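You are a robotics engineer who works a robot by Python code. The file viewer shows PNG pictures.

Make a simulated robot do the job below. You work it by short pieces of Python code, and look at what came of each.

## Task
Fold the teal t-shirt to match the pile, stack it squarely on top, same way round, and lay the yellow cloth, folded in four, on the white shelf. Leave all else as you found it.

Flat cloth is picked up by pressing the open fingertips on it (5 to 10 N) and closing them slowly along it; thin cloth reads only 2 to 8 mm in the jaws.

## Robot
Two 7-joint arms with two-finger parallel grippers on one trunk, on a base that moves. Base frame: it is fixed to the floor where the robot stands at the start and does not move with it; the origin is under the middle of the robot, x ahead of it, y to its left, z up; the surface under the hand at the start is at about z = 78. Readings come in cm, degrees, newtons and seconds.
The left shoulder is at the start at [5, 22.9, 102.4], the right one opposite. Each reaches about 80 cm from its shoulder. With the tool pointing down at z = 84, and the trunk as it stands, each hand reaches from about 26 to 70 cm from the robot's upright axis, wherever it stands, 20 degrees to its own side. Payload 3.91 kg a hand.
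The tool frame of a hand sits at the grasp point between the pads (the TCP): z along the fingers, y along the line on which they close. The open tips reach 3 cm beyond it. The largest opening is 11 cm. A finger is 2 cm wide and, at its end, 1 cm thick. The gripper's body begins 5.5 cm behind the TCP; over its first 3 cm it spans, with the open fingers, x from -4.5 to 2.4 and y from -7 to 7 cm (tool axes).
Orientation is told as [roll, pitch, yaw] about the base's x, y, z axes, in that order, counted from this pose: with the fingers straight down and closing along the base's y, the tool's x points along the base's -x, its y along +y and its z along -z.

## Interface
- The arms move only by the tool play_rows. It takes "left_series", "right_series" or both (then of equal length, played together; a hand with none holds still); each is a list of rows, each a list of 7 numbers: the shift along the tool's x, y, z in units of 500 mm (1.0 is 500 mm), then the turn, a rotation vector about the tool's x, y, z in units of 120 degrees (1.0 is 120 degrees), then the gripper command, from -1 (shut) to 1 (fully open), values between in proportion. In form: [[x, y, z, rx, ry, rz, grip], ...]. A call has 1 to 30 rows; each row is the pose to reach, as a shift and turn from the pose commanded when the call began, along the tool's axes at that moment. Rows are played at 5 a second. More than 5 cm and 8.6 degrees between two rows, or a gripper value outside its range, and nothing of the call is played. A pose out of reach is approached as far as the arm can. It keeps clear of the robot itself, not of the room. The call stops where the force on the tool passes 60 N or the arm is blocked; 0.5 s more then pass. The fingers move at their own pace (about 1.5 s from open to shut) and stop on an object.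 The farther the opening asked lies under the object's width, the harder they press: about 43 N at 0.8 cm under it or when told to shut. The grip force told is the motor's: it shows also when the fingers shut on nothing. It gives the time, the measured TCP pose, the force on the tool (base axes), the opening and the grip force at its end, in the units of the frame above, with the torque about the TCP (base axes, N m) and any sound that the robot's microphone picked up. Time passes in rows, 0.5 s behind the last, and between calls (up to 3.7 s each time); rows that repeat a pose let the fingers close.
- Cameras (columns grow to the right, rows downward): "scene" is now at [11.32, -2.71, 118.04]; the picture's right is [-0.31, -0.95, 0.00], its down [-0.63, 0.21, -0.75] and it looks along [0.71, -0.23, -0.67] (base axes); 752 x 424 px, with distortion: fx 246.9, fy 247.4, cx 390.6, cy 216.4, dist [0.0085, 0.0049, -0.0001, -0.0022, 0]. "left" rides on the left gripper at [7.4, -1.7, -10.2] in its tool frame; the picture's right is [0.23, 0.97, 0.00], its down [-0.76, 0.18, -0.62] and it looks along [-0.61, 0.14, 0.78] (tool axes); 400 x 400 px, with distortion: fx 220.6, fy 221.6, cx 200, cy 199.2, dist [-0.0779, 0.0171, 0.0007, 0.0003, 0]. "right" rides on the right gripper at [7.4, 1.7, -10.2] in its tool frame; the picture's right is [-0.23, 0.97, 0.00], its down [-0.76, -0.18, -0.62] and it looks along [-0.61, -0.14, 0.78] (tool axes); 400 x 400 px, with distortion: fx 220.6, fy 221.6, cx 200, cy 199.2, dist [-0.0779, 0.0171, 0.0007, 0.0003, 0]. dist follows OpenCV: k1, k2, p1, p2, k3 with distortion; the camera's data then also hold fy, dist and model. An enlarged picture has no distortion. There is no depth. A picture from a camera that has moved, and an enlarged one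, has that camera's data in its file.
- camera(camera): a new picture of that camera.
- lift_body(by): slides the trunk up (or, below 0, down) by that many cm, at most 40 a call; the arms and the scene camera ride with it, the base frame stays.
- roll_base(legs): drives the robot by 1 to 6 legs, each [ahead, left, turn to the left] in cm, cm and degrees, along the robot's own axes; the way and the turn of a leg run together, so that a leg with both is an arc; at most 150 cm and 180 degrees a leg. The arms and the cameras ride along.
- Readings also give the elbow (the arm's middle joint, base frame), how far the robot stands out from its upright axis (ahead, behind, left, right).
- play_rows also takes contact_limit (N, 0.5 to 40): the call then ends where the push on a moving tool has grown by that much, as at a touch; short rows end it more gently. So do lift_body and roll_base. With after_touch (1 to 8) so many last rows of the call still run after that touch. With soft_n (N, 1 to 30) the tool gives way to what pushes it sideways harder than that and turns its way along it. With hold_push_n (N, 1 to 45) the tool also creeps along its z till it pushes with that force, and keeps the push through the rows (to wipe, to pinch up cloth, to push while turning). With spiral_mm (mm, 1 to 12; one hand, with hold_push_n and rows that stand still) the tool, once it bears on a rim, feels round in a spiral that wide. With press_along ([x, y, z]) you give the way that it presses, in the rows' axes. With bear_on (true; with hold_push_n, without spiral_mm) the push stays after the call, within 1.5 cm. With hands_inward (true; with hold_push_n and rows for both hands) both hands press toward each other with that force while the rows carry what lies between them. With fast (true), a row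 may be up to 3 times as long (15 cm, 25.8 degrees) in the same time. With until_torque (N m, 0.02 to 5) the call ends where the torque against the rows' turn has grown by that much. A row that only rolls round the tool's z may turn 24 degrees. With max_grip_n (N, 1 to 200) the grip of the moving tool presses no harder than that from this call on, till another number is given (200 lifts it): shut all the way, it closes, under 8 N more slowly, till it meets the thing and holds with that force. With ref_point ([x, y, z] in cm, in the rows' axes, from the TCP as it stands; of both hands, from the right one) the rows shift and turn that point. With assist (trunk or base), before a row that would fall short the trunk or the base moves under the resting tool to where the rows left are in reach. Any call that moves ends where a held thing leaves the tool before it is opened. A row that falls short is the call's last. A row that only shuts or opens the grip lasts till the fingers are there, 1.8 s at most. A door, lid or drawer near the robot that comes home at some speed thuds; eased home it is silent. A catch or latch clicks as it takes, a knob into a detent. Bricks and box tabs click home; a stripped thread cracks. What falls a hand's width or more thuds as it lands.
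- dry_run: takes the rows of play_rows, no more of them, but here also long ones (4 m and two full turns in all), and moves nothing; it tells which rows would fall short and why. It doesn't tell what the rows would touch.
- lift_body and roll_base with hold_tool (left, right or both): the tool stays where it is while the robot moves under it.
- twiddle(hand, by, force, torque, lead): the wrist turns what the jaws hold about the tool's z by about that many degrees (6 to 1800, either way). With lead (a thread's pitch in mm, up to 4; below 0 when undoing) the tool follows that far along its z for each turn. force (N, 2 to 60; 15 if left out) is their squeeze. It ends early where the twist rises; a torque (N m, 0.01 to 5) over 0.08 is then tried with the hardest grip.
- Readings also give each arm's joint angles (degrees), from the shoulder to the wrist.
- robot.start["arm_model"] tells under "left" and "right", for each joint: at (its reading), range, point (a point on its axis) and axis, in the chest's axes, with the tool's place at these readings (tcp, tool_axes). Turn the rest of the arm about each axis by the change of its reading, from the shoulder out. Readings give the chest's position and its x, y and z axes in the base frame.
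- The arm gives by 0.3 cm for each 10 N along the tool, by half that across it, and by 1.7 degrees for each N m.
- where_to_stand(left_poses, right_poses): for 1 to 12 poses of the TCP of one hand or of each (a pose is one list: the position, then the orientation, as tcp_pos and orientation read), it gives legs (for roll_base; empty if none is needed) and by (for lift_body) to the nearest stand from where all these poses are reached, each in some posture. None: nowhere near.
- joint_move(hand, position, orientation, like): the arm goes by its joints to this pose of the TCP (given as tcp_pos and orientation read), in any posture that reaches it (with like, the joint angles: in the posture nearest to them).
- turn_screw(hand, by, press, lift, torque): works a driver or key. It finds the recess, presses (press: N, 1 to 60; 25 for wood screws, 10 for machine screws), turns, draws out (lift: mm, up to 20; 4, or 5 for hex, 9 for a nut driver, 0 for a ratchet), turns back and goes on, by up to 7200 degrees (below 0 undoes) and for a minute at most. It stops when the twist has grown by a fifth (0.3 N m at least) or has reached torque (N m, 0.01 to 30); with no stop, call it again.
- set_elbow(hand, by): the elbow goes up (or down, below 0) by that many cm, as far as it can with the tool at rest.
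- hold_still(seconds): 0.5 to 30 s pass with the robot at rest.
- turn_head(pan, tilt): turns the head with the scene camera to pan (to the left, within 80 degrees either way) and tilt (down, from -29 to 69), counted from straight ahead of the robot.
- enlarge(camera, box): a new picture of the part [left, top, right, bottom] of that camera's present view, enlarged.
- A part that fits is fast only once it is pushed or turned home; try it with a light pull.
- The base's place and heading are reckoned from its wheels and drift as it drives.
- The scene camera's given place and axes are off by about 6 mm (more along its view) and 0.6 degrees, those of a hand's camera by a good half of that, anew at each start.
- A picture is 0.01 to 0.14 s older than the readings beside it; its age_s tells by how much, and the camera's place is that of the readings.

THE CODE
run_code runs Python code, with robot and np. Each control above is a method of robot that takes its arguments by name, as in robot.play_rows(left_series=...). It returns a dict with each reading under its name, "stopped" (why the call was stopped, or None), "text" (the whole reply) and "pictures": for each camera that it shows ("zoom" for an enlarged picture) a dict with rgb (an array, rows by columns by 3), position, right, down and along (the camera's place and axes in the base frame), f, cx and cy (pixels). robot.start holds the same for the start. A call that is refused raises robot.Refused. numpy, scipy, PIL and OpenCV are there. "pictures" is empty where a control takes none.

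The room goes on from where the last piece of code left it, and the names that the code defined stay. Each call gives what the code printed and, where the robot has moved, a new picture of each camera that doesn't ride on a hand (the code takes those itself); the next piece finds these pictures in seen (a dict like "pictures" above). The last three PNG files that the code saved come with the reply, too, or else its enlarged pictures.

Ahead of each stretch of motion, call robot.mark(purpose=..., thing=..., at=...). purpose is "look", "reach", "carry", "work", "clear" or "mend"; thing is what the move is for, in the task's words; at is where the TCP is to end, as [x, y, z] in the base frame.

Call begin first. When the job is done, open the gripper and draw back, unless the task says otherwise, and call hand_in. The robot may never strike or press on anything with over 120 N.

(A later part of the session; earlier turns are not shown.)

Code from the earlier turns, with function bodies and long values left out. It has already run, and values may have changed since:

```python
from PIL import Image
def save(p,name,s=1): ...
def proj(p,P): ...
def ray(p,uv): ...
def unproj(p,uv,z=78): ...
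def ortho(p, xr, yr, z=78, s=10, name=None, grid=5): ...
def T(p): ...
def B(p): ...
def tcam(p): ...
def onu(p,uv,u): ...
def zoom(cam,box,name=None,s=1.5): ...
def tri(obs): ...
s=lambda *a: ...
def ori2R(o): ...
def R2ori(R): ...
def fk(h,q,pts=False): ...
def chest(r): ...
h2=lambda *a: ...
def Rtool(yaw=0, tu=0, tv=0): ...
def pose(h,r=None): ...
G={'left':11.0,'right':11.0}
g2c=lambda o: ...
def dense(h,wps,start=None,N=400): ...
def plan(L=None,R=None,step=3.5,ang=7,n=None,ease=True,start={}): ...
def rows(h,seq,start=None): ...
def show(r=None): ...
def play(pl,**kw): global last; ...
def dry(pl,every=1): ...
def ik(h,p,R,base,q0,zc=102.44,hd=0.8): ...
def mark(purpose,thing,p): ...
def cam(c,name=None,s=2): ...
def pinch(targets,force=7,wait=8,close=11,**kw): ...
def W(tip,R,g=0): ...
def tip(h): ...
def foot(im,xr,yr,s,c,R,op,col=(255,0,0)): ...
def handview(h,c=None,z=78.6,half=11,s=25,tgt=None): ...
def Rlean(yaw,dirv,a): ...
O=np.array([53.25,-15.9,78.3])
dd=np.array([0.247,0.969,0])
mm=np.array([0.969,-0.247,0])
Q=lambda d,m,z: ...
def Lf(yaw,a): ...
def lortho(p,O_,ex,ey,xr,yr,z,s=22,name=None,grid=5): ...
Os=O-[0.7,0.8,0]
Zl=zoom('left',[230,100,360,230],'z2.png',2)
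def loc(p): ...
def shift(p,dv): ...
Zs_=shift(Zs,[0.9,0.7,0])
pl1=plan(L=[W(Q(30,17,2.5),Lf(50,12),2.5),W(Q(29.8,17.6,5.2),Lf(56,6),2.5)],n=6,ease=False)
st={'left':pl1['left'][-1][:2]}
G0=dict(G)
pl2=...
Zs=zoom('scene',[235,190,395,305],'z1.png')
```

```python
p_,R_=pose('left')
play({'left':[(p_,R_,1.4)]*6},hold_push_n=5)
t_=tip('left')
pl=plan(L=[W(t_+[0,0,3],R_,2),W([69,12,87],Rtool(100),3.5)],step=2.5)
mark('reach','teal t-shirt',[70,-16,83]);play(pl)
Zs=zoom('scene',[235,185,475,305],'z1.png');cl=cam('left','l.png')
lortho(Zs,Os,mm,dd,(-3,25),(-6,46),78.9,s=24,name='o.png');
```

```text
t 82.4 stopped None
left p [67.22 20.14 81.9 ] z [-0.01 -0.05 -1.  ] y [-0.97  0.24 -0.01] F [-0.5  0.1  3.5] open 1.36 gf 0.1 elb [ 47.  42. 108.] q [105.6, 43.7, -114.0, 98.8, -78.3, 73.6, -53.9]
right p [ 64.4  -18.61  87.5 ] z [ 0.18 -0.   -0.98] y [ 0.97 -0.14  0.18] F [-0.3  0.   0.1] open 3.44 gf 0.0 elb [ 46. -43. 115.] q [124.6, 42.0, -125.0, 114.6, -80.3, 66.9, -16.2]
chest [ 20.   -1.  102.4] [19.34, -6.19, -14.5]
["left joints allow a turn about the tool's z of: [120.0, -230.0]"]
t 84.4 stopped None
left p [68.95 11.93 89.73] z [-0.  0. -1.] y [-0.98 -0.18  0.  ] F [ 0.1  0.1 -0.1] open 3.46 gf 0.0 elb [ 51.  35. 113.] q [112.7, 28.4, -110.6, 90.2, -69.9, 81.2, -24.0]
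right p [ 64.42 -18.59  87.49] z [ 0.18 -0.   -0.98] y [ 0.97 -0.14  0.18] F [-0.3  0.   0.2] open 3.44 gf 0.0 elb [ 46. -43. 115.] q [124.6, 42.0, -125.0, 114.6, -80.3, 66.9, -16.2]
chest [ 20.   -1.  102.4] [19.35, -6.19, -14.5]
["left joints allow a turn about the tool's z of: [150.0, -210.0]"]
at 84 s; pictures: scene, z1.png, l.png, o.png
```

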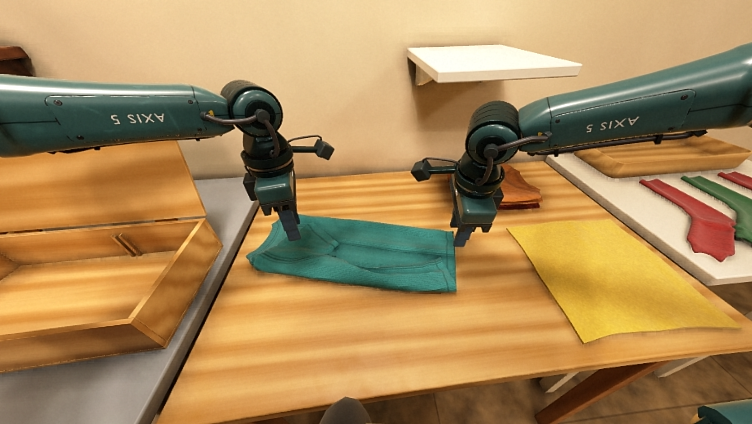

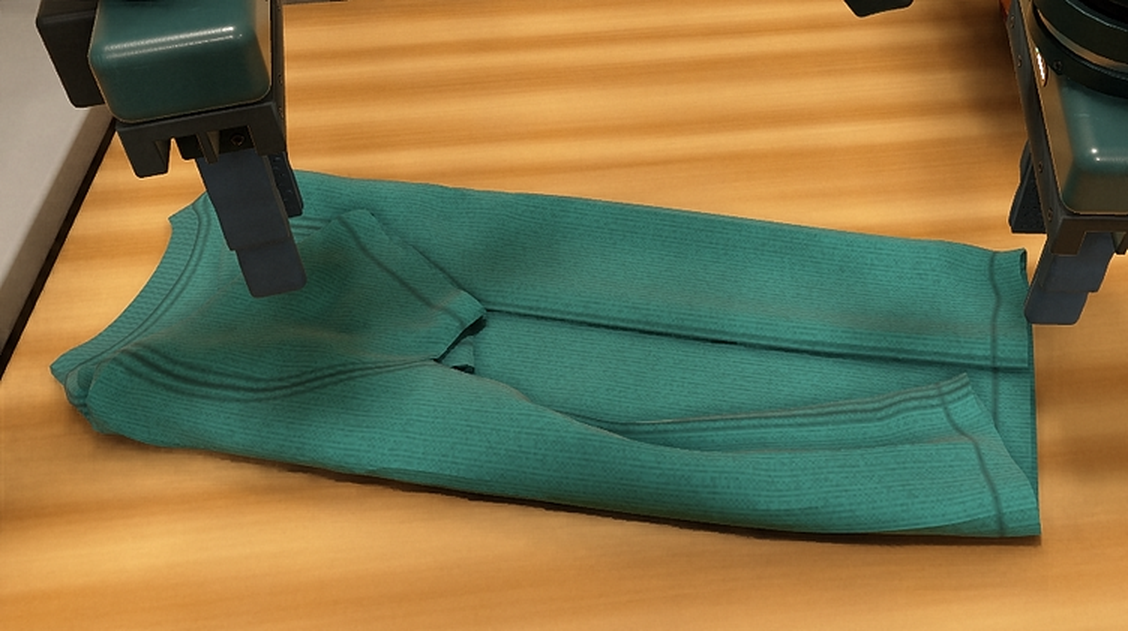

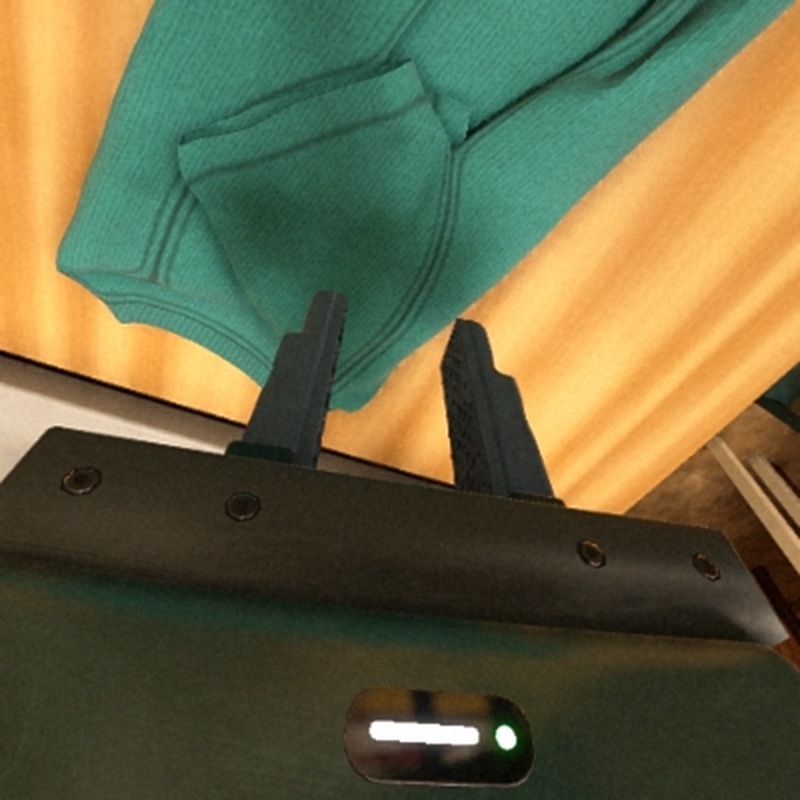

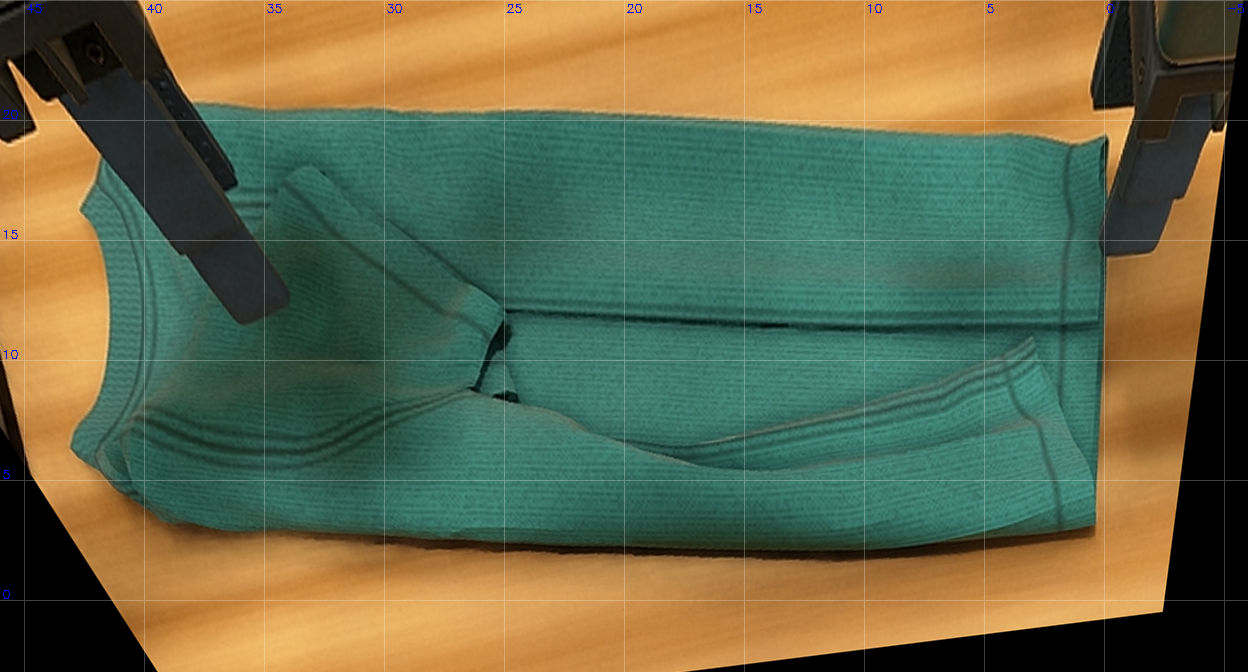

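```python
mark('reach','teal t-shirt',[69,4,89.7])
last=robot.roll_base(legs=[[0,-8,0]]);show()
RL=Rlean(165,mm,6);RR=Rlean(-15,-mm,20)
pl=plan(L=[W(Q(11,16.5,7),Rlean(145,mm,4),4.4),W(Q(3.4,17,2.7),RL,4.4)],R=[W(Q(-1,7,6),Rlean(-40,-mm,17),4.4),W(Q(3.4,5.3,2.7),RR,4.4)],step=3)
print(len(pl['left']))
d=robot.dry_run(left_series=rows('left',pl['left']),right_series=rows('right',pl['right']));print(d['text'])
def foldpath(dend,m0L,m0R,d0):
    c=(d0+dend)/2;r=(dend-d0)/2;L=[];R=[]
    for a,hs in((20,.8),(50,.8),(90,.8),(130,.8),(160,.75),(180,0)):
        dd_=c-r*np.cos(np.radians(a));z=0.7+hs*r*np.sin(np.radians(a))+1.9*a/180
        f=a/180
        L.append(W(Q(dd_,m0L,z),Rlean(165,6*mm+14*f*dd,np.hypot(6,14*f))))
        R.append(W(Q(dd_,m0R,z),Rlean(-15,-20*mm-6*f*dd,np.hypot(20,6*f))))
    return L,R
Lw,Rw=foldpath(34.5,17,5.3,3.4)
full=plan(L=[W(Q(11,16.5,7),Rlean(145,mm,4),4.4),W(Q(3.4,17,0.6),RL,4.4)]+Lw,R=[W(Q(-1,7,6),Rlean(-40,-mm,17),4.4),W(Q(3.4,5.3,0.6),RR,4.4)]+Rw)
print(len(full['left']));d=robot.dry_run(left_series=rows('left',full['left'][::-1][::2][::-1]),right_series=rows('right',full['right'][::-1][::2][::-1]));print(d['text'])
```

```text
t 85.6 stopped None
left p [68.96  3.88 89.72] z [-0.  0. -1.] y [-0.98 -0.18  0.  ] F [ 0.3 -0.1 -0.2] open 3.46 gf 0.0 elb [ 51.  28. 113.] q [112.7, 28.5, -110.6, 90.3, -70.0, 81.2, -24.0]
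right p [ 64.44 -26.68  87.47] z [ 0.18  0.   -0.98] y [ 0.97 -0.14  0.18] F [ 0.1 -0.2  0. ] open 3.44 gf 0.1 elb [ 46. -51. 115.] q [124.6, 42.0, -125.0, 114.6, -80.3, 66.9, -16.2]
chest [ 20.   -9.1 102.4] [16.82, -13.6, -14.7]
14
every row is in reach
29
right hand would fall short: row 14, 15 (row 14: joint 2 at its end (1 is at the shoulder); short by 5.6 cm and 1.0 degrees; no clear posture reaches the last pose from here; it does with the base 7.1 cm ahead and 7.1 to the left; it does with the tool turned by [12.0, -7.0, 5.0] degrees about the base axes; with assist the robot looks for a place from which the rows are in reach)
at 86 s; pictures: scene
```

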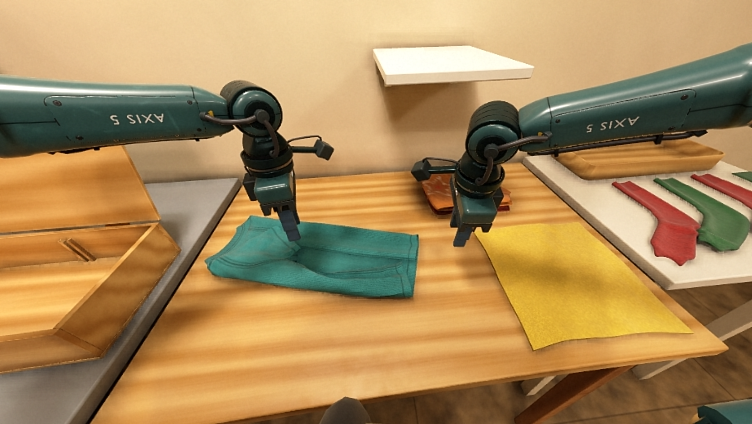

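```python
RL=Rlean(165,mm,4);RR=Rlean(-15,-mm,21)
pl=plan(L=[W(Q(12,16,6),Rlean(145,mm,2),4.4),W(Q(3.4,17,2.5),RL,4.4)],R=[W(Q(-1,7,6),Rlean(-40,-mm,17),4.4),W(Q(3.4,5.3,2.7),RR,4.4)],step=3)
for p_,R_,_ in pl['left']:
    w=p_-19*R_[:,2];c=np.clip(w,[74.3,-39,109],[102,-14.9,110.8]);print(w.round(1),round(np.linalg.norm(w-c),1),end=' | ')
mark('reach','teal t-shirt',pl['left'][-1][0]);play(pl)
cl=cam('left','l.png');cr=cam('right','r.png')
def handview2(h,c,z,xr,yr,s=24,tgt=None):
    im=lortho(c,O,mm,dd,xr,yr,z,s=s);t=loc(tip(h) if tgt is None else tgt);A=np.array([mm,dd,[0,0,1]])
    foot(im,xr,yr,s,[t[1],t[0]],A@pose(h)[1],G[h]);return im
Image.fromarray(np.hstack([handview2('left',cl,78.9,(-2,25),(-7,15)),handview2('right',cr,78.8,(-2,25),(-7,15))])).save('o.png')
```

```text
[ 69.3   3.5 108.7] 19.0 | [ 70.    2.6 108.6] 18.0 | [ 70.5   1.5 108.5] 16.9 | [ 71.    0.4 108.3] 15.6 | [ 71.4  -0.9 108.1] 14.3 | [ 71.8  -2.3 107.8] 13.0 | [ 72.   -3.7 107.5] 11.5 | [ 72.2  -5.2 107.1] 10.1 | [ 72.4  -6.8 106.7] 8.6 | [ 72.5  -8.4 106.3] 7.3 | [ 72.5 -10.3 105.7] 6.0 | [ 72.5 -12.3 104.9] 5.2 | [ 72.3 -14.6 103.9] 5.5 | [ 72.1 -16.4 103.1] 6.3 | [ 72.  -17.2 102.7] 6.6 | t 89.1 stopped None
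left p [ 70.75 -16.84  83.79] z [-0.07  0.02 -1.  ] y [-0.26 -0.97  0.  ] F [0.5 0.1 0. ] open 4.37 gf 0.1 elb [ 54.   6. 108.] q [102.1, -11.3, -113.5, 51.3, -61.3, 81.2, 41.2]
right p [ 58.21 -13.63  83.78] z [ 0.34 -0.09 -0.93] y [0.26 0.97 0.  ] F [-0.2 -0.3 -0.1] open 4.33 gf 0.1 elb [ 52. -38. 117.] q [120.1, 14.9, -119.9, 122.1, -94.8, 67.3, -59.6]
chest [ 20.   -9.  102.5] [16.81, -13.64, -14.7]
["left joints allow a turn about the tool's z of: [210.0, -140.0]", "right joints allow a turn about the tool's z of: [230.0, -110.0]"]
at 89 s; pictures: scene, l.png, r.png, o.png
```

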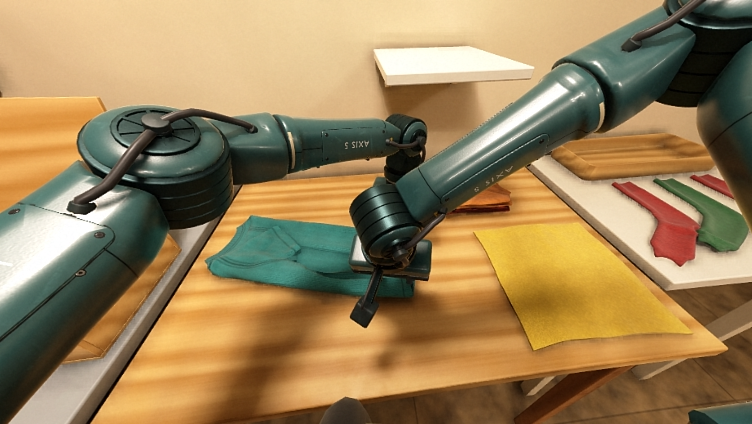

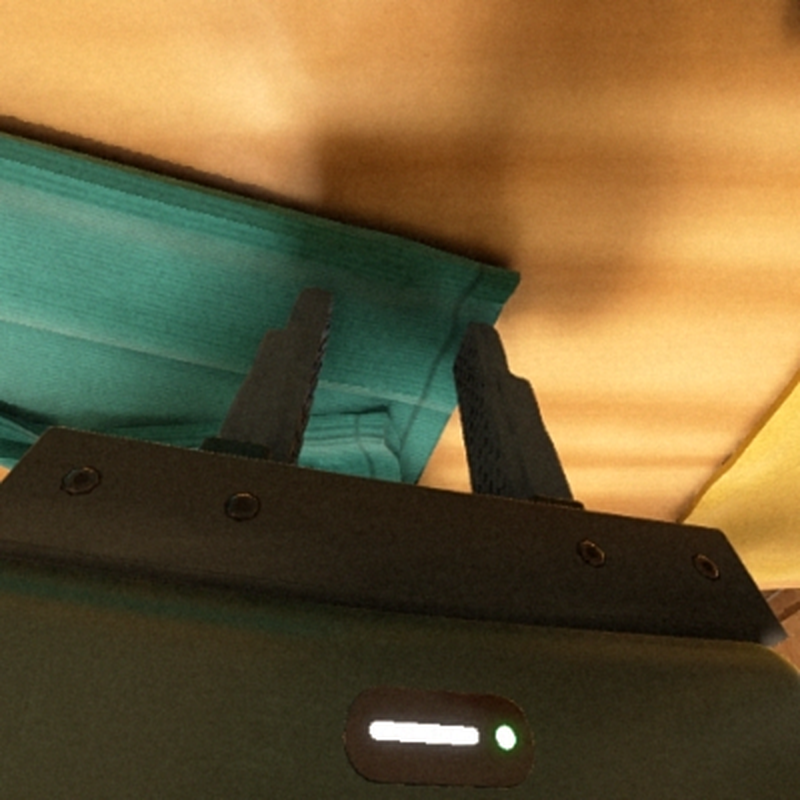

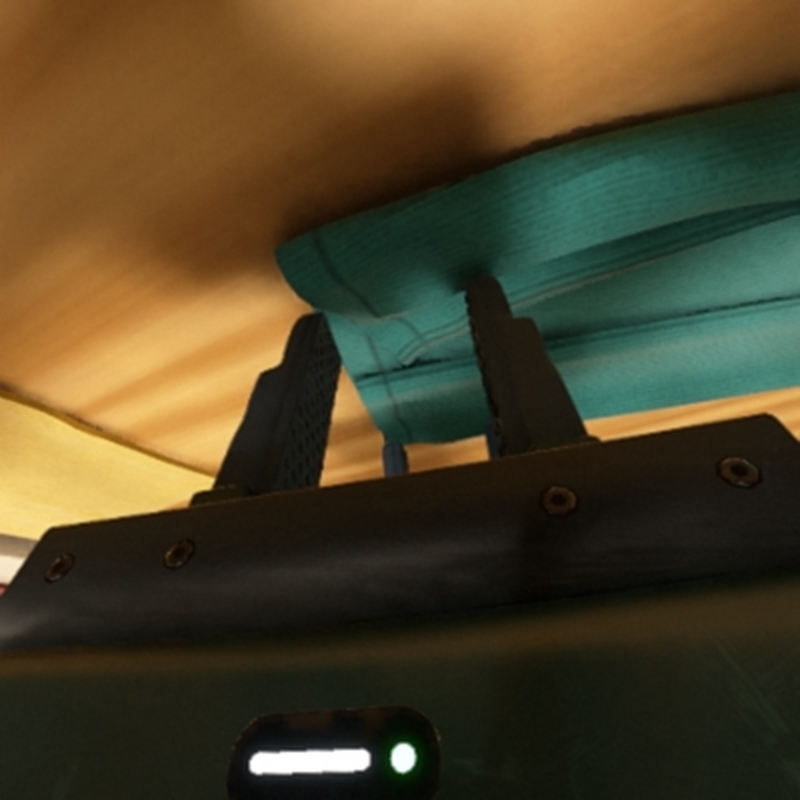

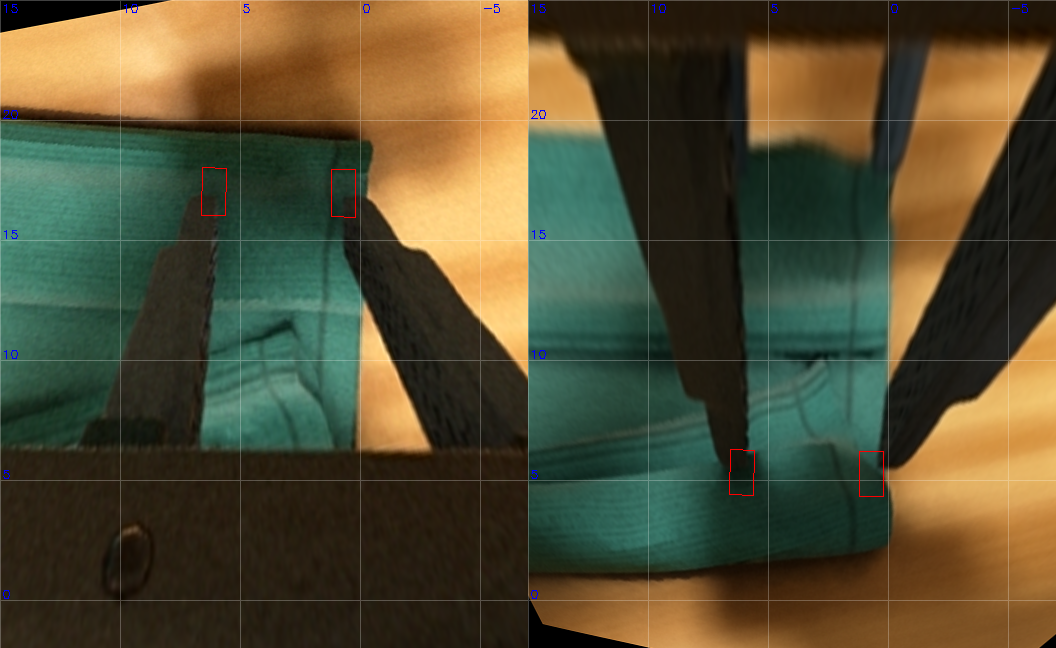

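```python
pL,_=pose('left');pR,_=pose('right')
mark('reach','teal t-shirt',pL-[0,0,2])
pinch({'left':pL-0.2*dd,'right':pR-0.1*dd-1.1*mm},wait=11,close=10)
cl=cam('left','l.png');cr=cam('right','r.png')
print(loc(tip('left')),loc(tip('right')))
lortho(cam('scene'),Os,mm,dd,(-3,25),(-6,46),78.7,s=24,name='o.png');
```

```text
t 99.6 stopped None
left p [ 70.59 -17.01  81.83] z [-0.07  0.01 -1.  ] y [-0.25 -0.97  0.01] F [-0.4  0.4  7.2] open 0.63 gf 13.1 elb [ 54.   6. 107.] q [100.1, -11.6, -114.2, 51.4, -62.3, 79.3, 41.7]
right p [ 58.09 -13.66  81.4 ] z [ 0.35 -0.09 -0.93] y [0.26 0.97 0.01] F [-1.1 -0.1  6.6] open 0.53 gf 8.8 elb [ 53. -37. 115.] q [117.1, 13.9, -122.0, 122.0, -99.2, 65.9, -56.8]
chest [ 19.9  -9.  102.5] [16.81, -13.64, -14.7]
["left joints allow a turn about the tool's z of: [210.0, -140.0]", "right joints allow a turn about the tool's z of: [250.0, -110.0]"]
[ 3.2 16.9  0.5] [3.4 5.2 0.3]
at 100 s; pictures: scene, l.png, r.png, o.png
```

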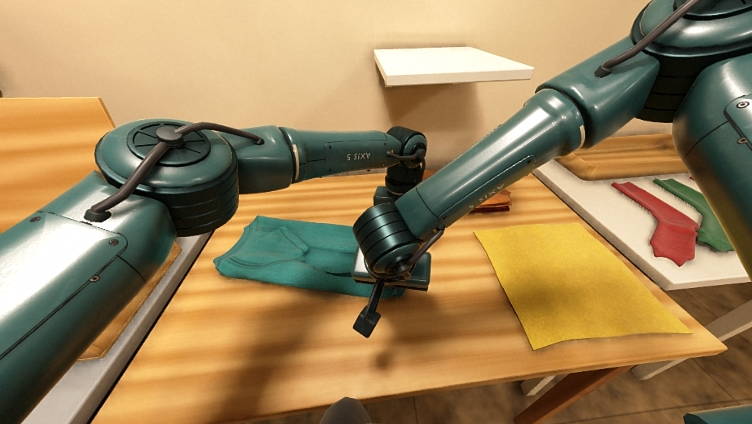

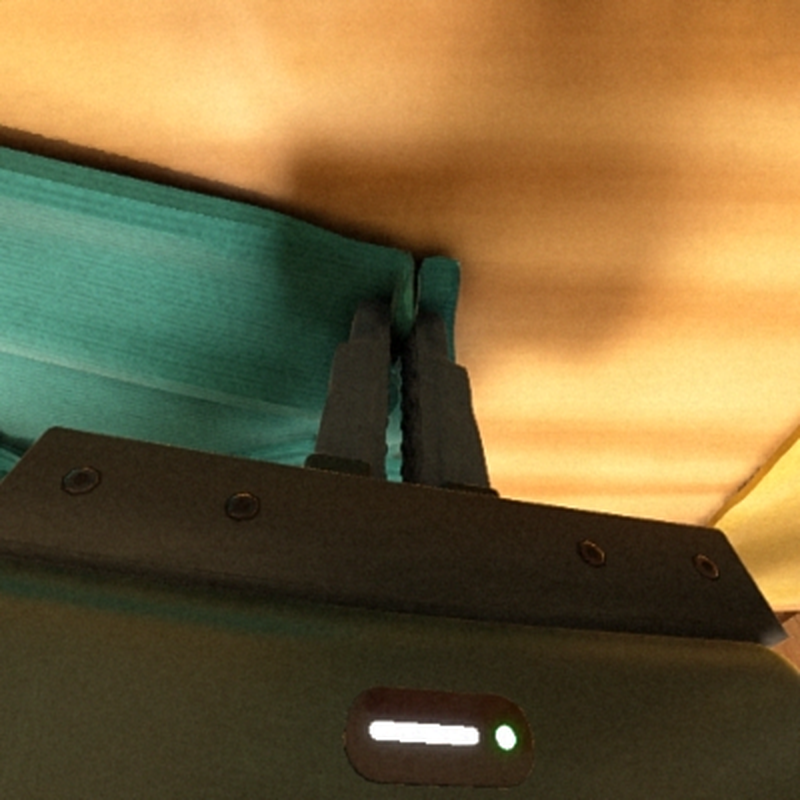

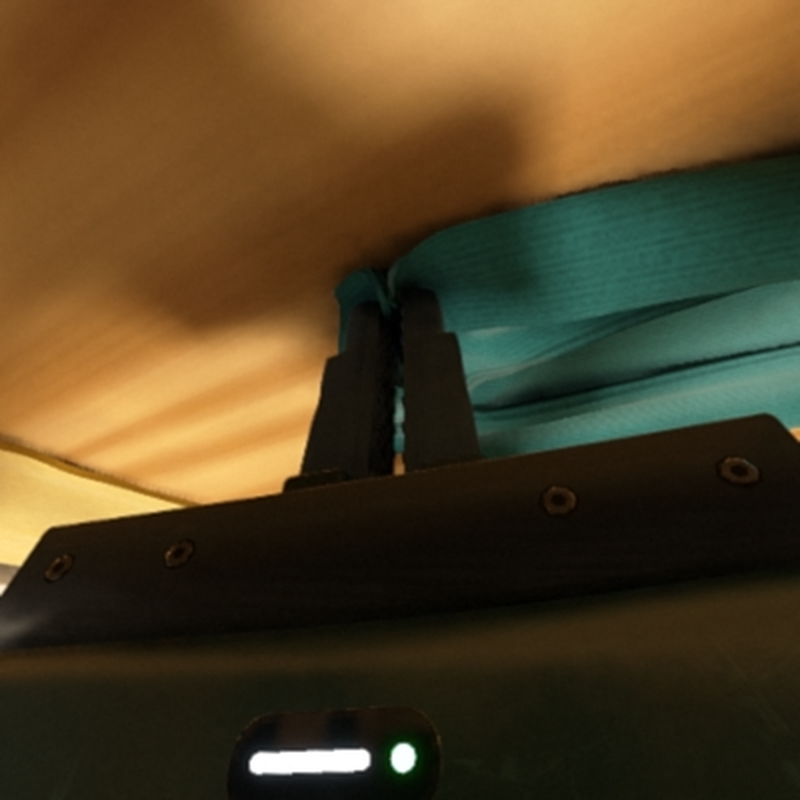

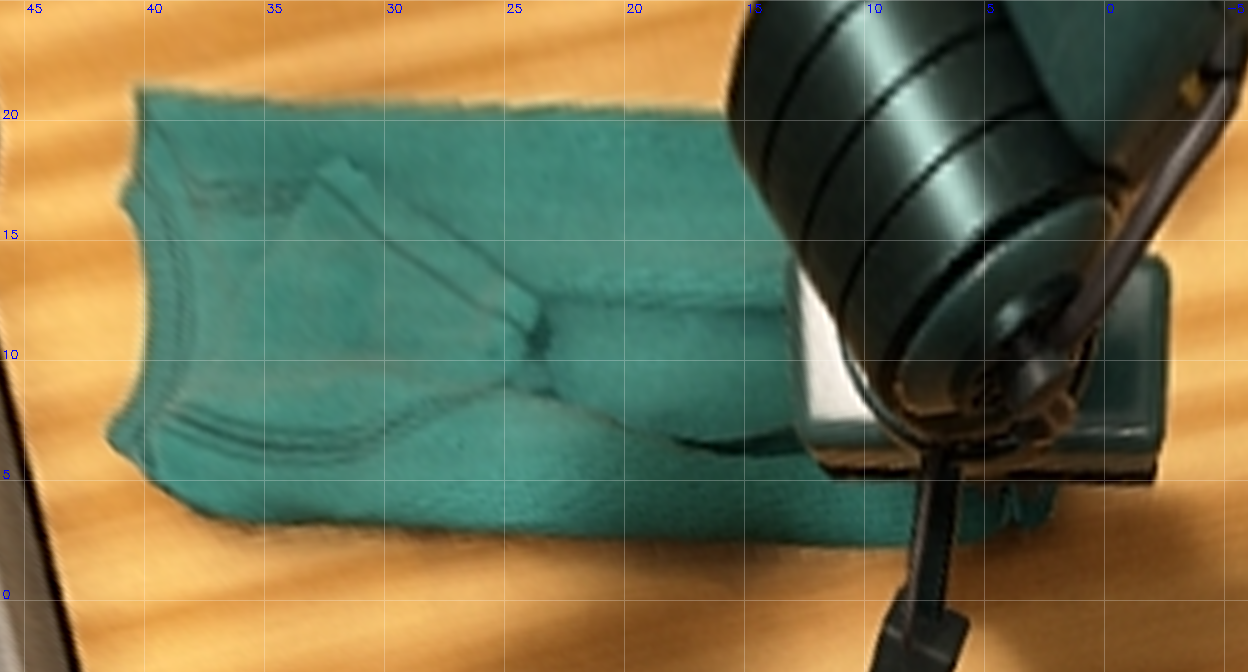

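```python
SH=(np.array([74.3,-39.2,109]),np.array([103,-14.8,111]))
BR=[(np.array([88,v-1,102.5]),np.array([103,v+1,109])) for v in(-18.3,-35.7)]
OBS={'shelf':SH,'br1':BR[0],'br2':BR[1],'box':(np.array([51,28.2,78]),np.array([73,68,88])),'lid':(np.array([72,28.2,88]),np.array([80,68,108])),'wall':(np.array([102,-200,0]),np.array([120,200,200])),'table':(np.array([42,-64,74]),np.array([102,26.5,78.1])),'wtab':(np.array([48,-130,60]),np.array([102,-64.5,83]))}
def body(h,p,R,el=None):
    P=[];sg=-1 if h=='left' else 1
    for z in(-5.5,-8.5,-11.5):
        for x in(-4.5,2.4):
            for y in(-7,-3.5,0,3.5,7): P.append((p+R@[x,y,z],0))
    P+=[(p+R@[-6,0,-11],2.5),(p+R@[7.9,sg*1.7,-11.2],2.7),(p+R@[0,0,-14],4.3),(p+R@[0,0,-19],5.1)]
    if el is not None:
        w=p+R@[0,0,-19]
        P+=[(w+(el-w)*f,4+1.5*f) for f in(.15,.3,.5,.75,1)]
    return P
def clear(pl,base=None,verbose=False):
    c=T(last['chest position']);base=base or c[:2];hd=last['robot x, y, heading'][2]+15.3
    for h,sq in pl.items():
        q=np.array(last[h+'_joint angles']);best={};worst=0
        for i,(p,R,g) in enumerate(sq):
            q,e,el,wr=ik(h,p,R,base,q,c[2],hd);worst=max(worst,e)
            for k,(a,b) in OBS.items():
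                dmin=min(np.linalg.norm(x-np.clip(x,a,b))-r for x,r in body(h,p,R,el))
                if k not in best or dmin<best[k][0]: best[k]=(round(float(dmin),1),i)
        print(h,'ikerr',round(worst,2),{k:v for k,v in best.items() if v[0]<8},'q',q.round(0),'el',el.round(0))
def lean2(yaw,am,ad,ex=None,ey=None):
    ex=mm if ex is None else ex;ey=dd if ey is None else ey
    v=am*ex+ad*ey;return Rlean(yaw,v+1e-9,np.hypot(am,ad))
d0=-3.7;dend=26.3;c_=(d0+dend)/2;r_=(dend-d0)/2
mo=lambda d:0.035*(d-3.3)
Lw=[W(Q(0.5,16.9+mo(0.5),1.6),lean2(165,3,14)),W(Q(d0+0.5,16.9+mo(d0),2.8),lean2(165,2,30))];Rw=[W(Q(0.7,5.2+mo(0.5),1.5),lean2(-15,-21,0)),W(Q(d0+0.7,5.2+mo(d0),2.8),lean2(-15,-21,0))]
for a,lL,lR in((28,39,0),(55,42,0),(90,38,0),(125,32,-3),(152,27,-6)):
    d_=c_-r_*np.cos(np.radians(a));z=0.7+0.9*r_*np.sin(np.radians(a))+1.5*a/180
    Lw.append(W(Q(d_,16.9+mo(d_),z),lean2(165,2,lL)));Rw.append(W(Q(d_+0.2,5.2+mo(d_),z),lean2(-15,-21,lR)))
pl=plan(L=Lw,R=Rw,step=2.4,ang=6);print(len(pl['left']));clear(pl)
full=plan(L=Lw+[W(Q(dend,16.9+mo(dend),2.5),lean2(165,3,22))],R=Rw+[W(Q(dend+.2,5.2+mo(dend),2.5),lean2(-15,-21,-8))])
d=robot.dry_run(left_series=rows('left',full['left']),right_series=rows('right',full['right']));print(d['text'])
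```

```text
22
left ikerr 0.0 {'shelf': (3.0, 1), 'br1': (7.9, 8), 'lid': (5.4, 21), 'table': (6.9, 5)} q [ 98.  27. -99.  59. -55.  84.  14.] el [ 53.  27. 106.]
right ikerr 0.0 {'table': (7.8, 0)} q [ 118.  -15. -111.   78.  -80.   69.  -75.] el [ 52. -22. 116.]
every row is in reach
at 100 s; pictures: scene
```

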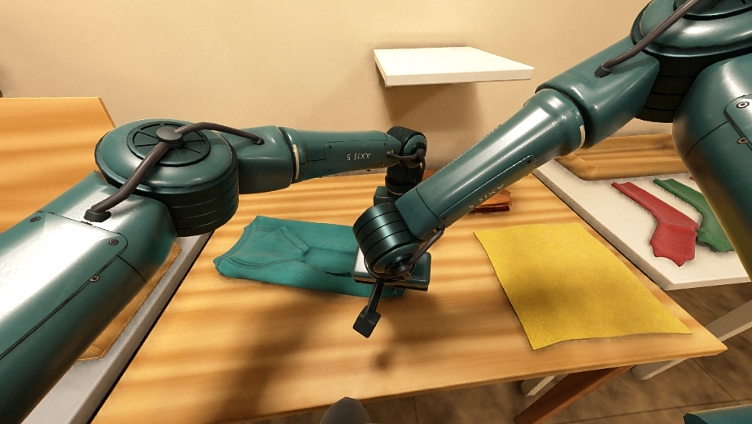

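```python
mark('work','teal t-shirt',full['left'][-1][0]);play(pl)
cl=cam('left','l.png');cr=cam('right','r.png')
print(loc(tip('left')),loc(tip('right')))
lortho(cam('scene'),Os,mm,dd,(-3,25),(-6,46),78.7,s=24,name='o.png');
```

```text
t 105.1 stopped None
left p [76.97  4.83 89.07] z [-0.15 -0.43 -0.89] y [-0.23 -0.86  0.45] F [-0.2 -0.3 -0.4] open 0.48 gf 43.2 elb [ 53.  26. 106.] q [97.7, 26.5, -98.5, 58.2, -54.8, 84.4, 13.7]
right p [64.14  6.57 88.98] z [ 0.37  0.01 -0.93] y [0.24 0.97 0.11] F [ 0.1 -0.2 -0.3] open 0.49 gf 7.8 elb [ 52. -22. 115.] q [117.5, -14.6, -111.2, 78.2, -79.4, 68.9, -74.3]
chest [ 20.   -9.  102.4] [16.81, -13.64, -14.7]
["left joints allow a turn about the tool's z of: [190.0, -170.0]", "right joints allow a turn about the tool's z of: [180.0, -90.0]"]
[24.6 17.8  8.1] [24.8  6.1  7.9]
at 105 s; pictures: scene, l.png, r.png, o.png
```

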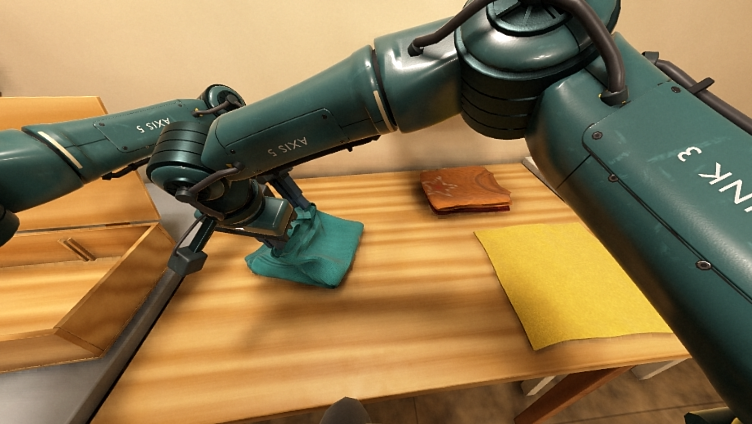

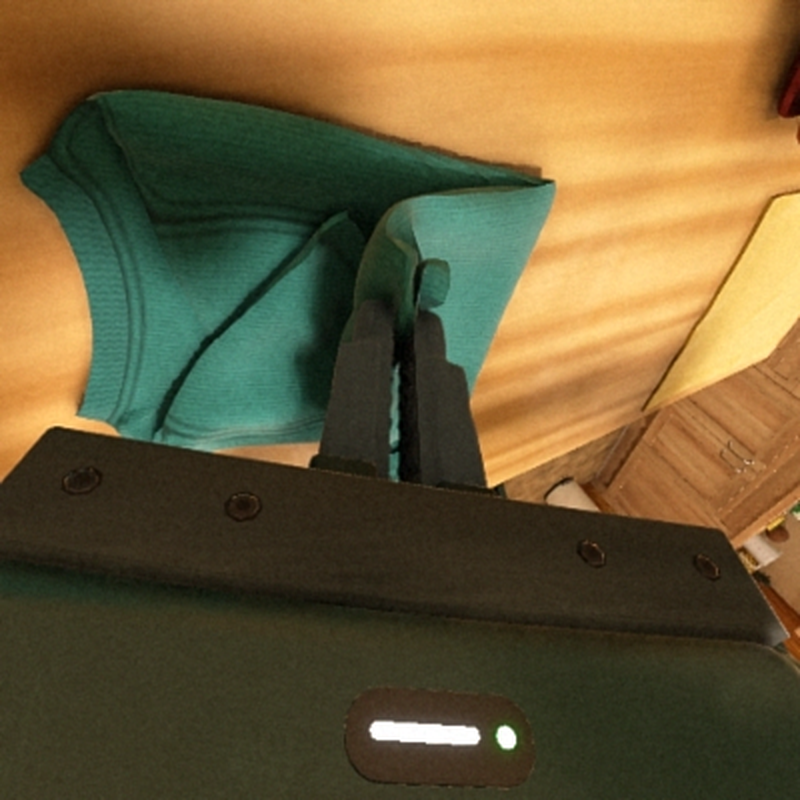

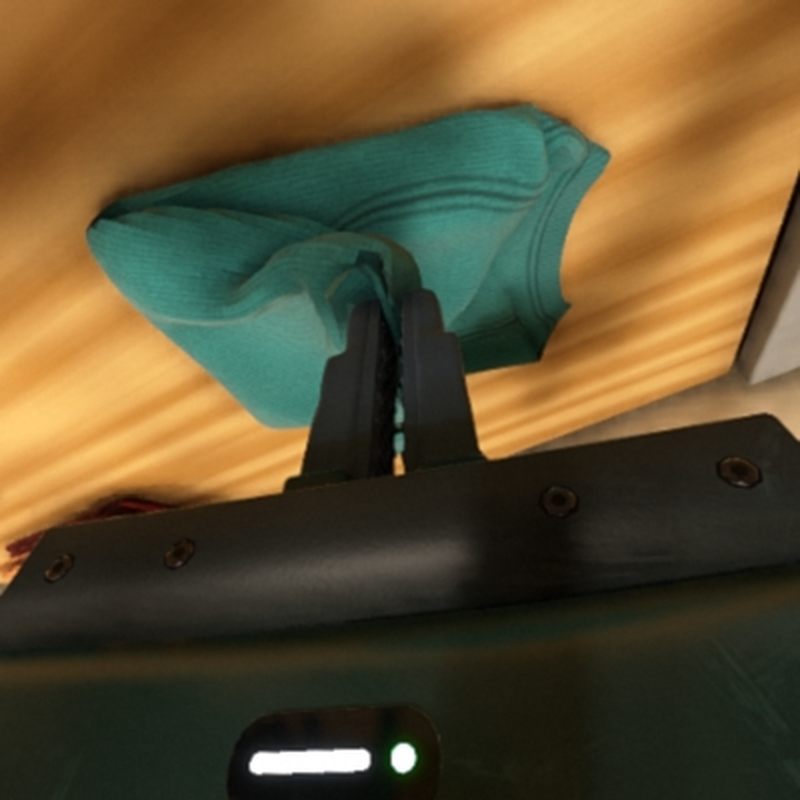

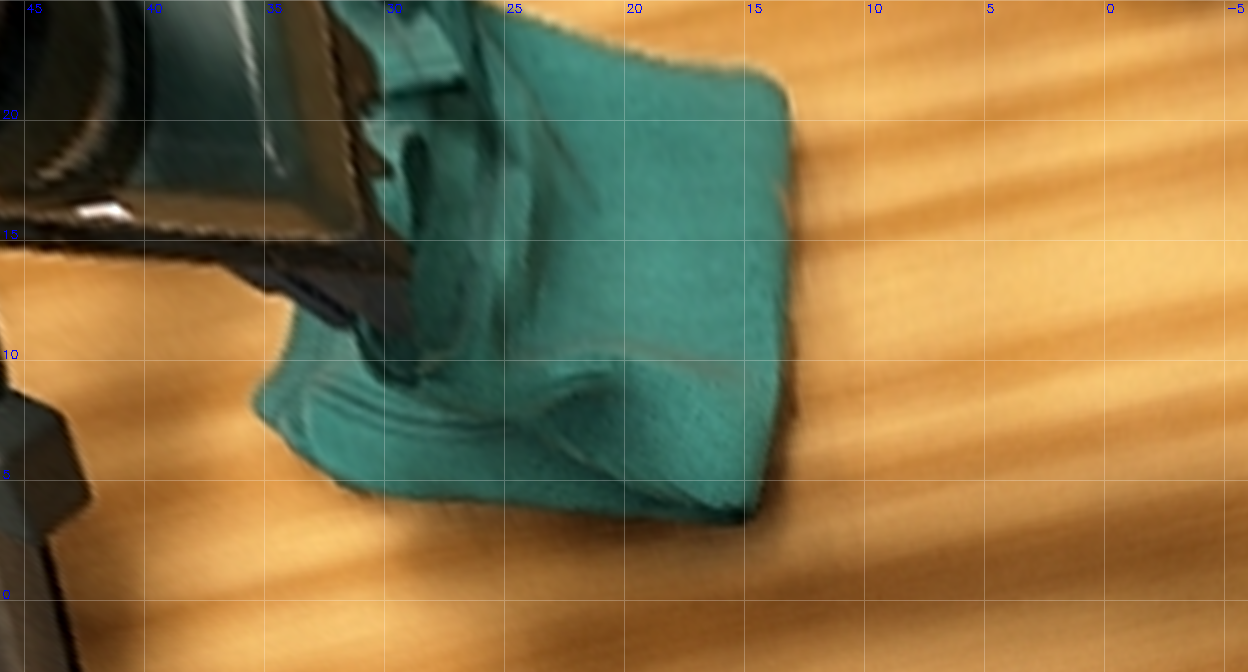

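```python
a=lortho(cl,O,mm,dd,(-1,27),(8,40),78.7,s=20);b=lortho(cr,O,mm,dd,(-1,27),(8,40),78.7,s=20)
Image.fromarray(np.hstack([a,b])).save('o.png')
for nm,a,b in(('far neck',h2(21,175),h2(571,307)),('near neck',h2(79,414),h2(610,155)),('far shoulder',h2(90,97),h2(540,358))):
    X,e=tri([(cl,a),(cr,b)]);print(nm,X,loc(X),e)
zoom('scene',[235,185,385,300],'z1.png');
```

```text
far neck [80.66 14.14 77.1 ] [35.9 19.1 -1.2] [0.12, 0.12]
near neck [69.82 17.34 77.57] [36.3  7.8 -0.7] [0.12, 0.12]
far shoulder [82.9  10.87 78.58] [33.3 22.1  0.3] [0.19, 0.19]
at 105 s; pictures: o.png, z1.png
```

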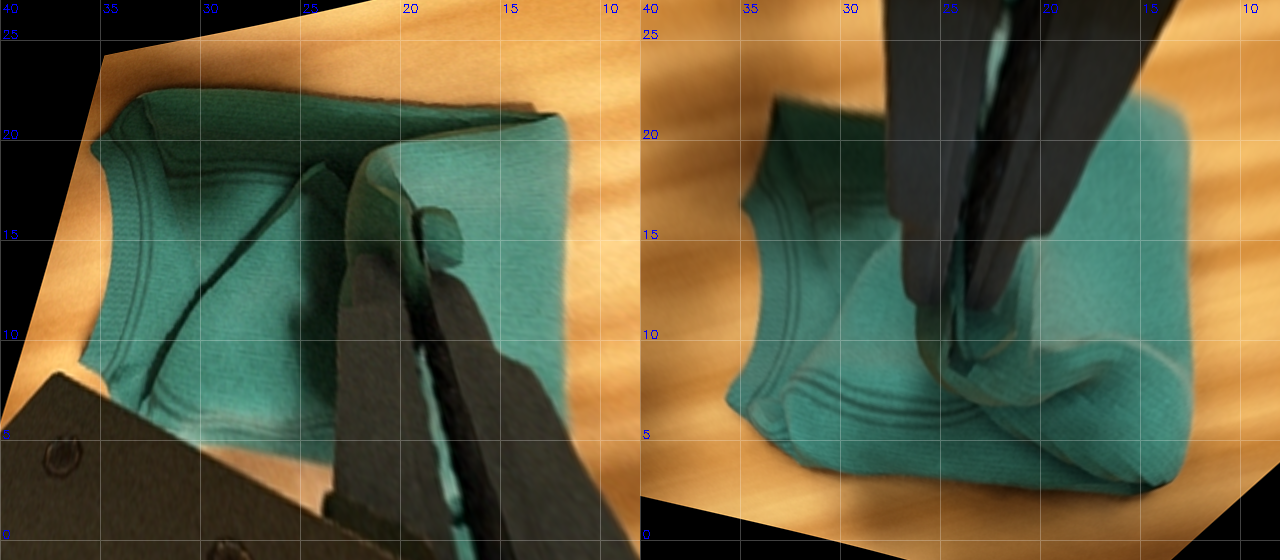

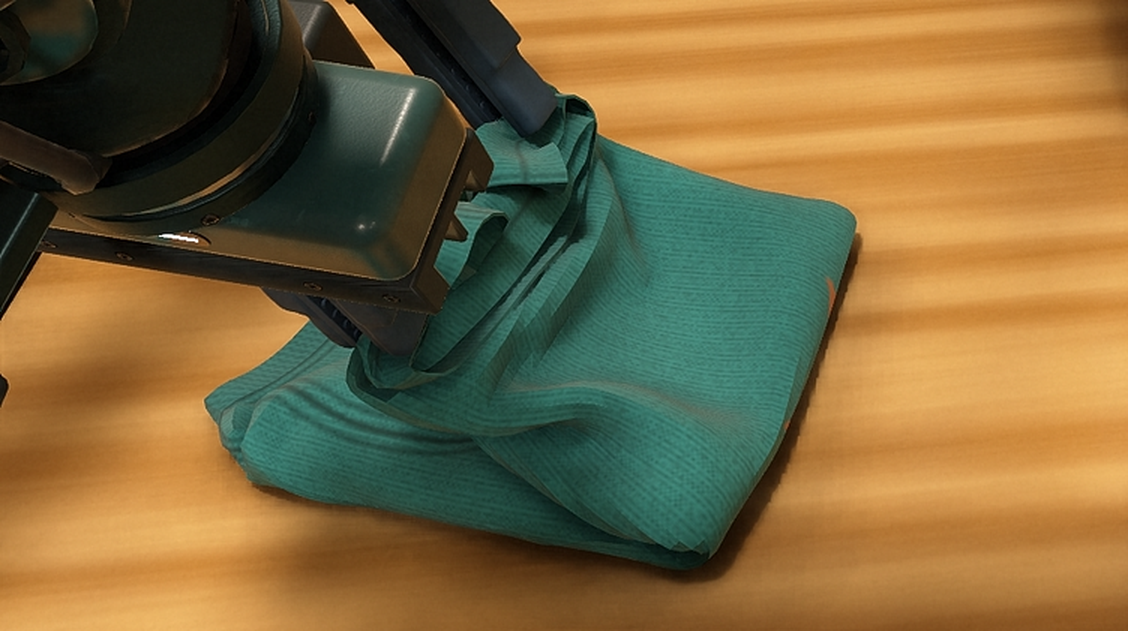

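```python
pl=plan(L=[W(Q(27,18.7,5),lean2(164,3,25)),W(Q(28,19,2.7),lean2(163.5,3,24))],R=[W(Q(27.4,7,5),lean2(-16,-21,-8)),W(Q(28.5,7.3,2.6),lean2(-16.5,-20,-9))],step=1.5)
clear(pl)
d=robot.dry_run(left_series=rows('left',pl['left']),right_series=rows('right',pl['right']));print(d['text'])
if 'every row' in d['text']:
    play(pl)
    cl=cam('left','l.png');cr=cam('right','r.png');zoom('scene',[235,185,385,300],'z1.png')
```

```text
left ikerr 0.0 {'lid': (4.4, 5), 'table': (7.7, 6)} q [  93.   24. -101.   49.  -58.   84.    5.] el [ 54.  25. 104.]
right ikerr 0.0 {} q [ 109.  -20. -115.   68.  -83.   63.  -75.] el [ 52. -19. 111.]
every row is in reach
t 106.9 stopped None
left p [79.09  7.63 83.75] z [-0.15 -0.39 -0.91] y [-0.25 -0.87  0.41] F [ 0.1 -0.1 -0.1] open 0.48 gf 43.1 elb [ 54.  25. 103.] q [92.6, 23.5, -100.0, 48.1, -57.7, 84.8, 4.3]
right p [66.21  9.72 83.77] z [ 0.37  0.06 -0.93] y [0.25 0.95 0.17] F [-0.2 -0.3  0.1] open 0.49 gf 8.2 elb [ 53. -19. 110.] q [108.1, -19.6, -113.7, 68.4, -84.6, 64.5, -74.6]
chest [ 20.   -9.  102.4] [16.81, -13.64, -14.7]
["left joints allow a turn about the tool's z of: [180.0, -180.0]", "right joints allow a turn about the tool's z of: [250.0, -90.0]"]
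at 107 s; pictures: scene, l.png, r.png, z1.png
```

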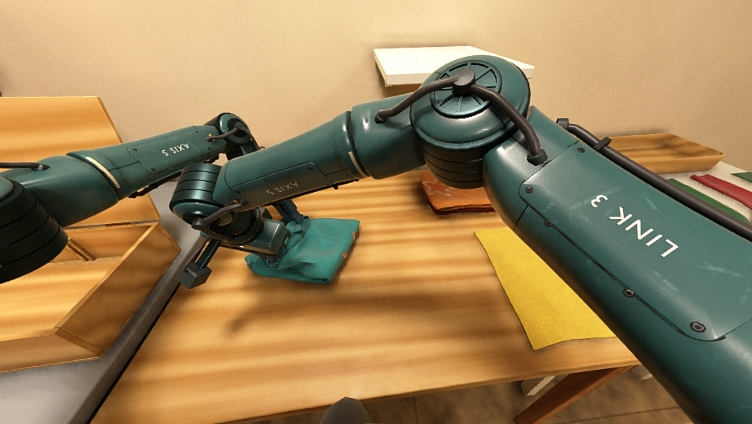

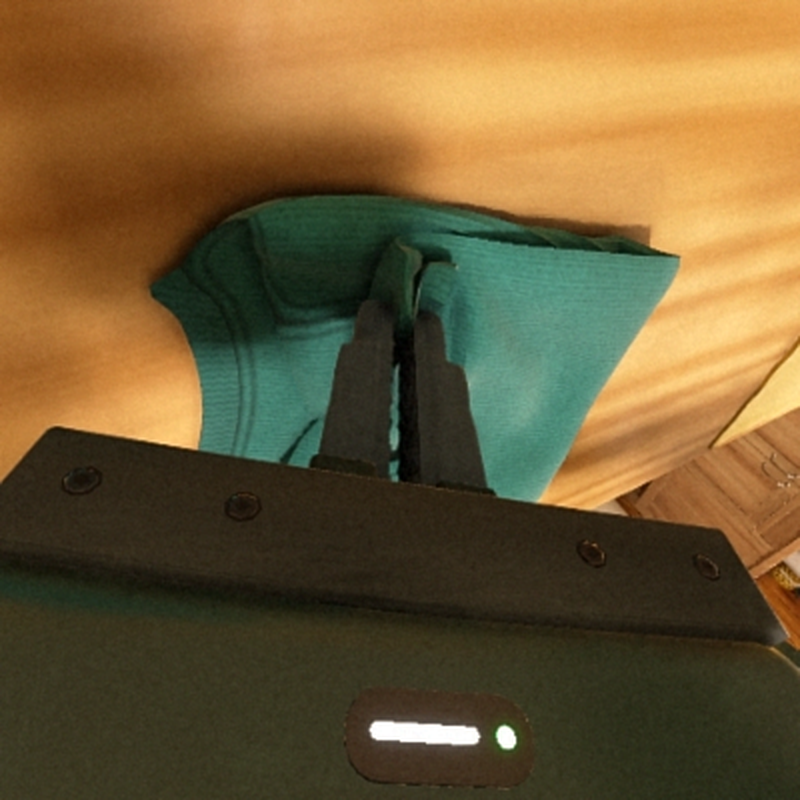

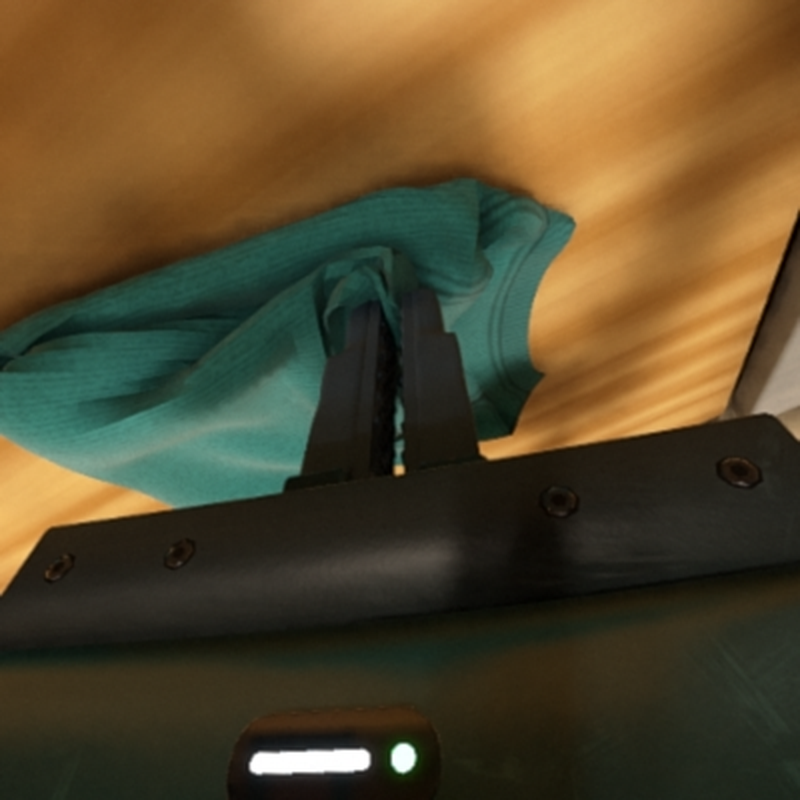

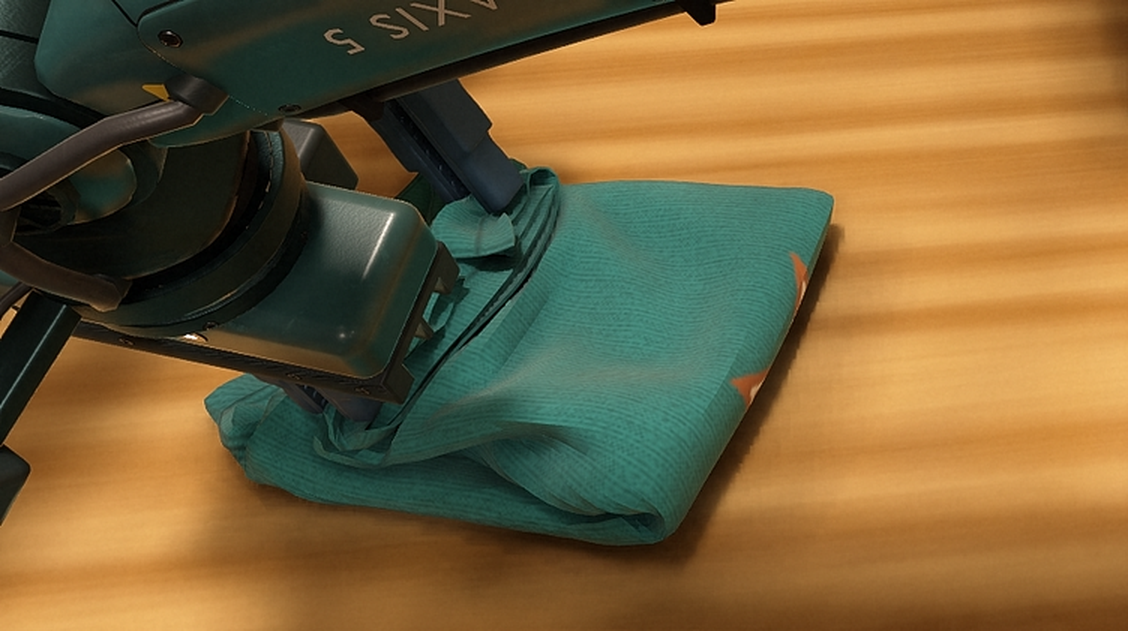

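```python
pl=plan(L=[W(Q(28.2,19,3.2),lean2(163.5,3,2),7)],R=[W(Q(28.7,7.4,3.4),lean2(-16.5,-20,-10),7)],n=7,ease=False)
mark('clear','teal t-shirt',pl['left'][-1][0]);play(pl)
cl=cam('left','l.png');cr=cam('right','r.png');zoom('scene',[235,185,385,300],'z1.png');
```

```text
t 108.9 stopped None
left p [78.83  6.84 84.53] z [-0.05 -0.02 -1.  ] y [-0.28 -0.96  0.03] F [-0.1  0.3 -0.2] open 6.96 gf 0.3 elb [ 54.  22. 107.] q [100.0, 18.5, -109.0, 56.6, -70.8, 84.3, 17.8]
right p [66.37  9.85 84.4 ] z [ 0.37  0.07 -0.93] y [0.25 0.95 0.18] F [-0.2  0.4  0. ] open 7.03 gf 0.0 elb [ 53. -19. 111.] q [108.6, -19.3, -113.1, 68.4, -84.4, 64.5, -74.5]
chest [ 20.   -9.  102.4] [16.81, -13.64, -14.7]
["left joints allow a turn about the tool's z of: [190.0, -160.0]", "right joints allow a turn about the tool's z of: [240.0, -90.0]"]
at 109 s; pictures: scene, l.png, r.png, z1.png
```

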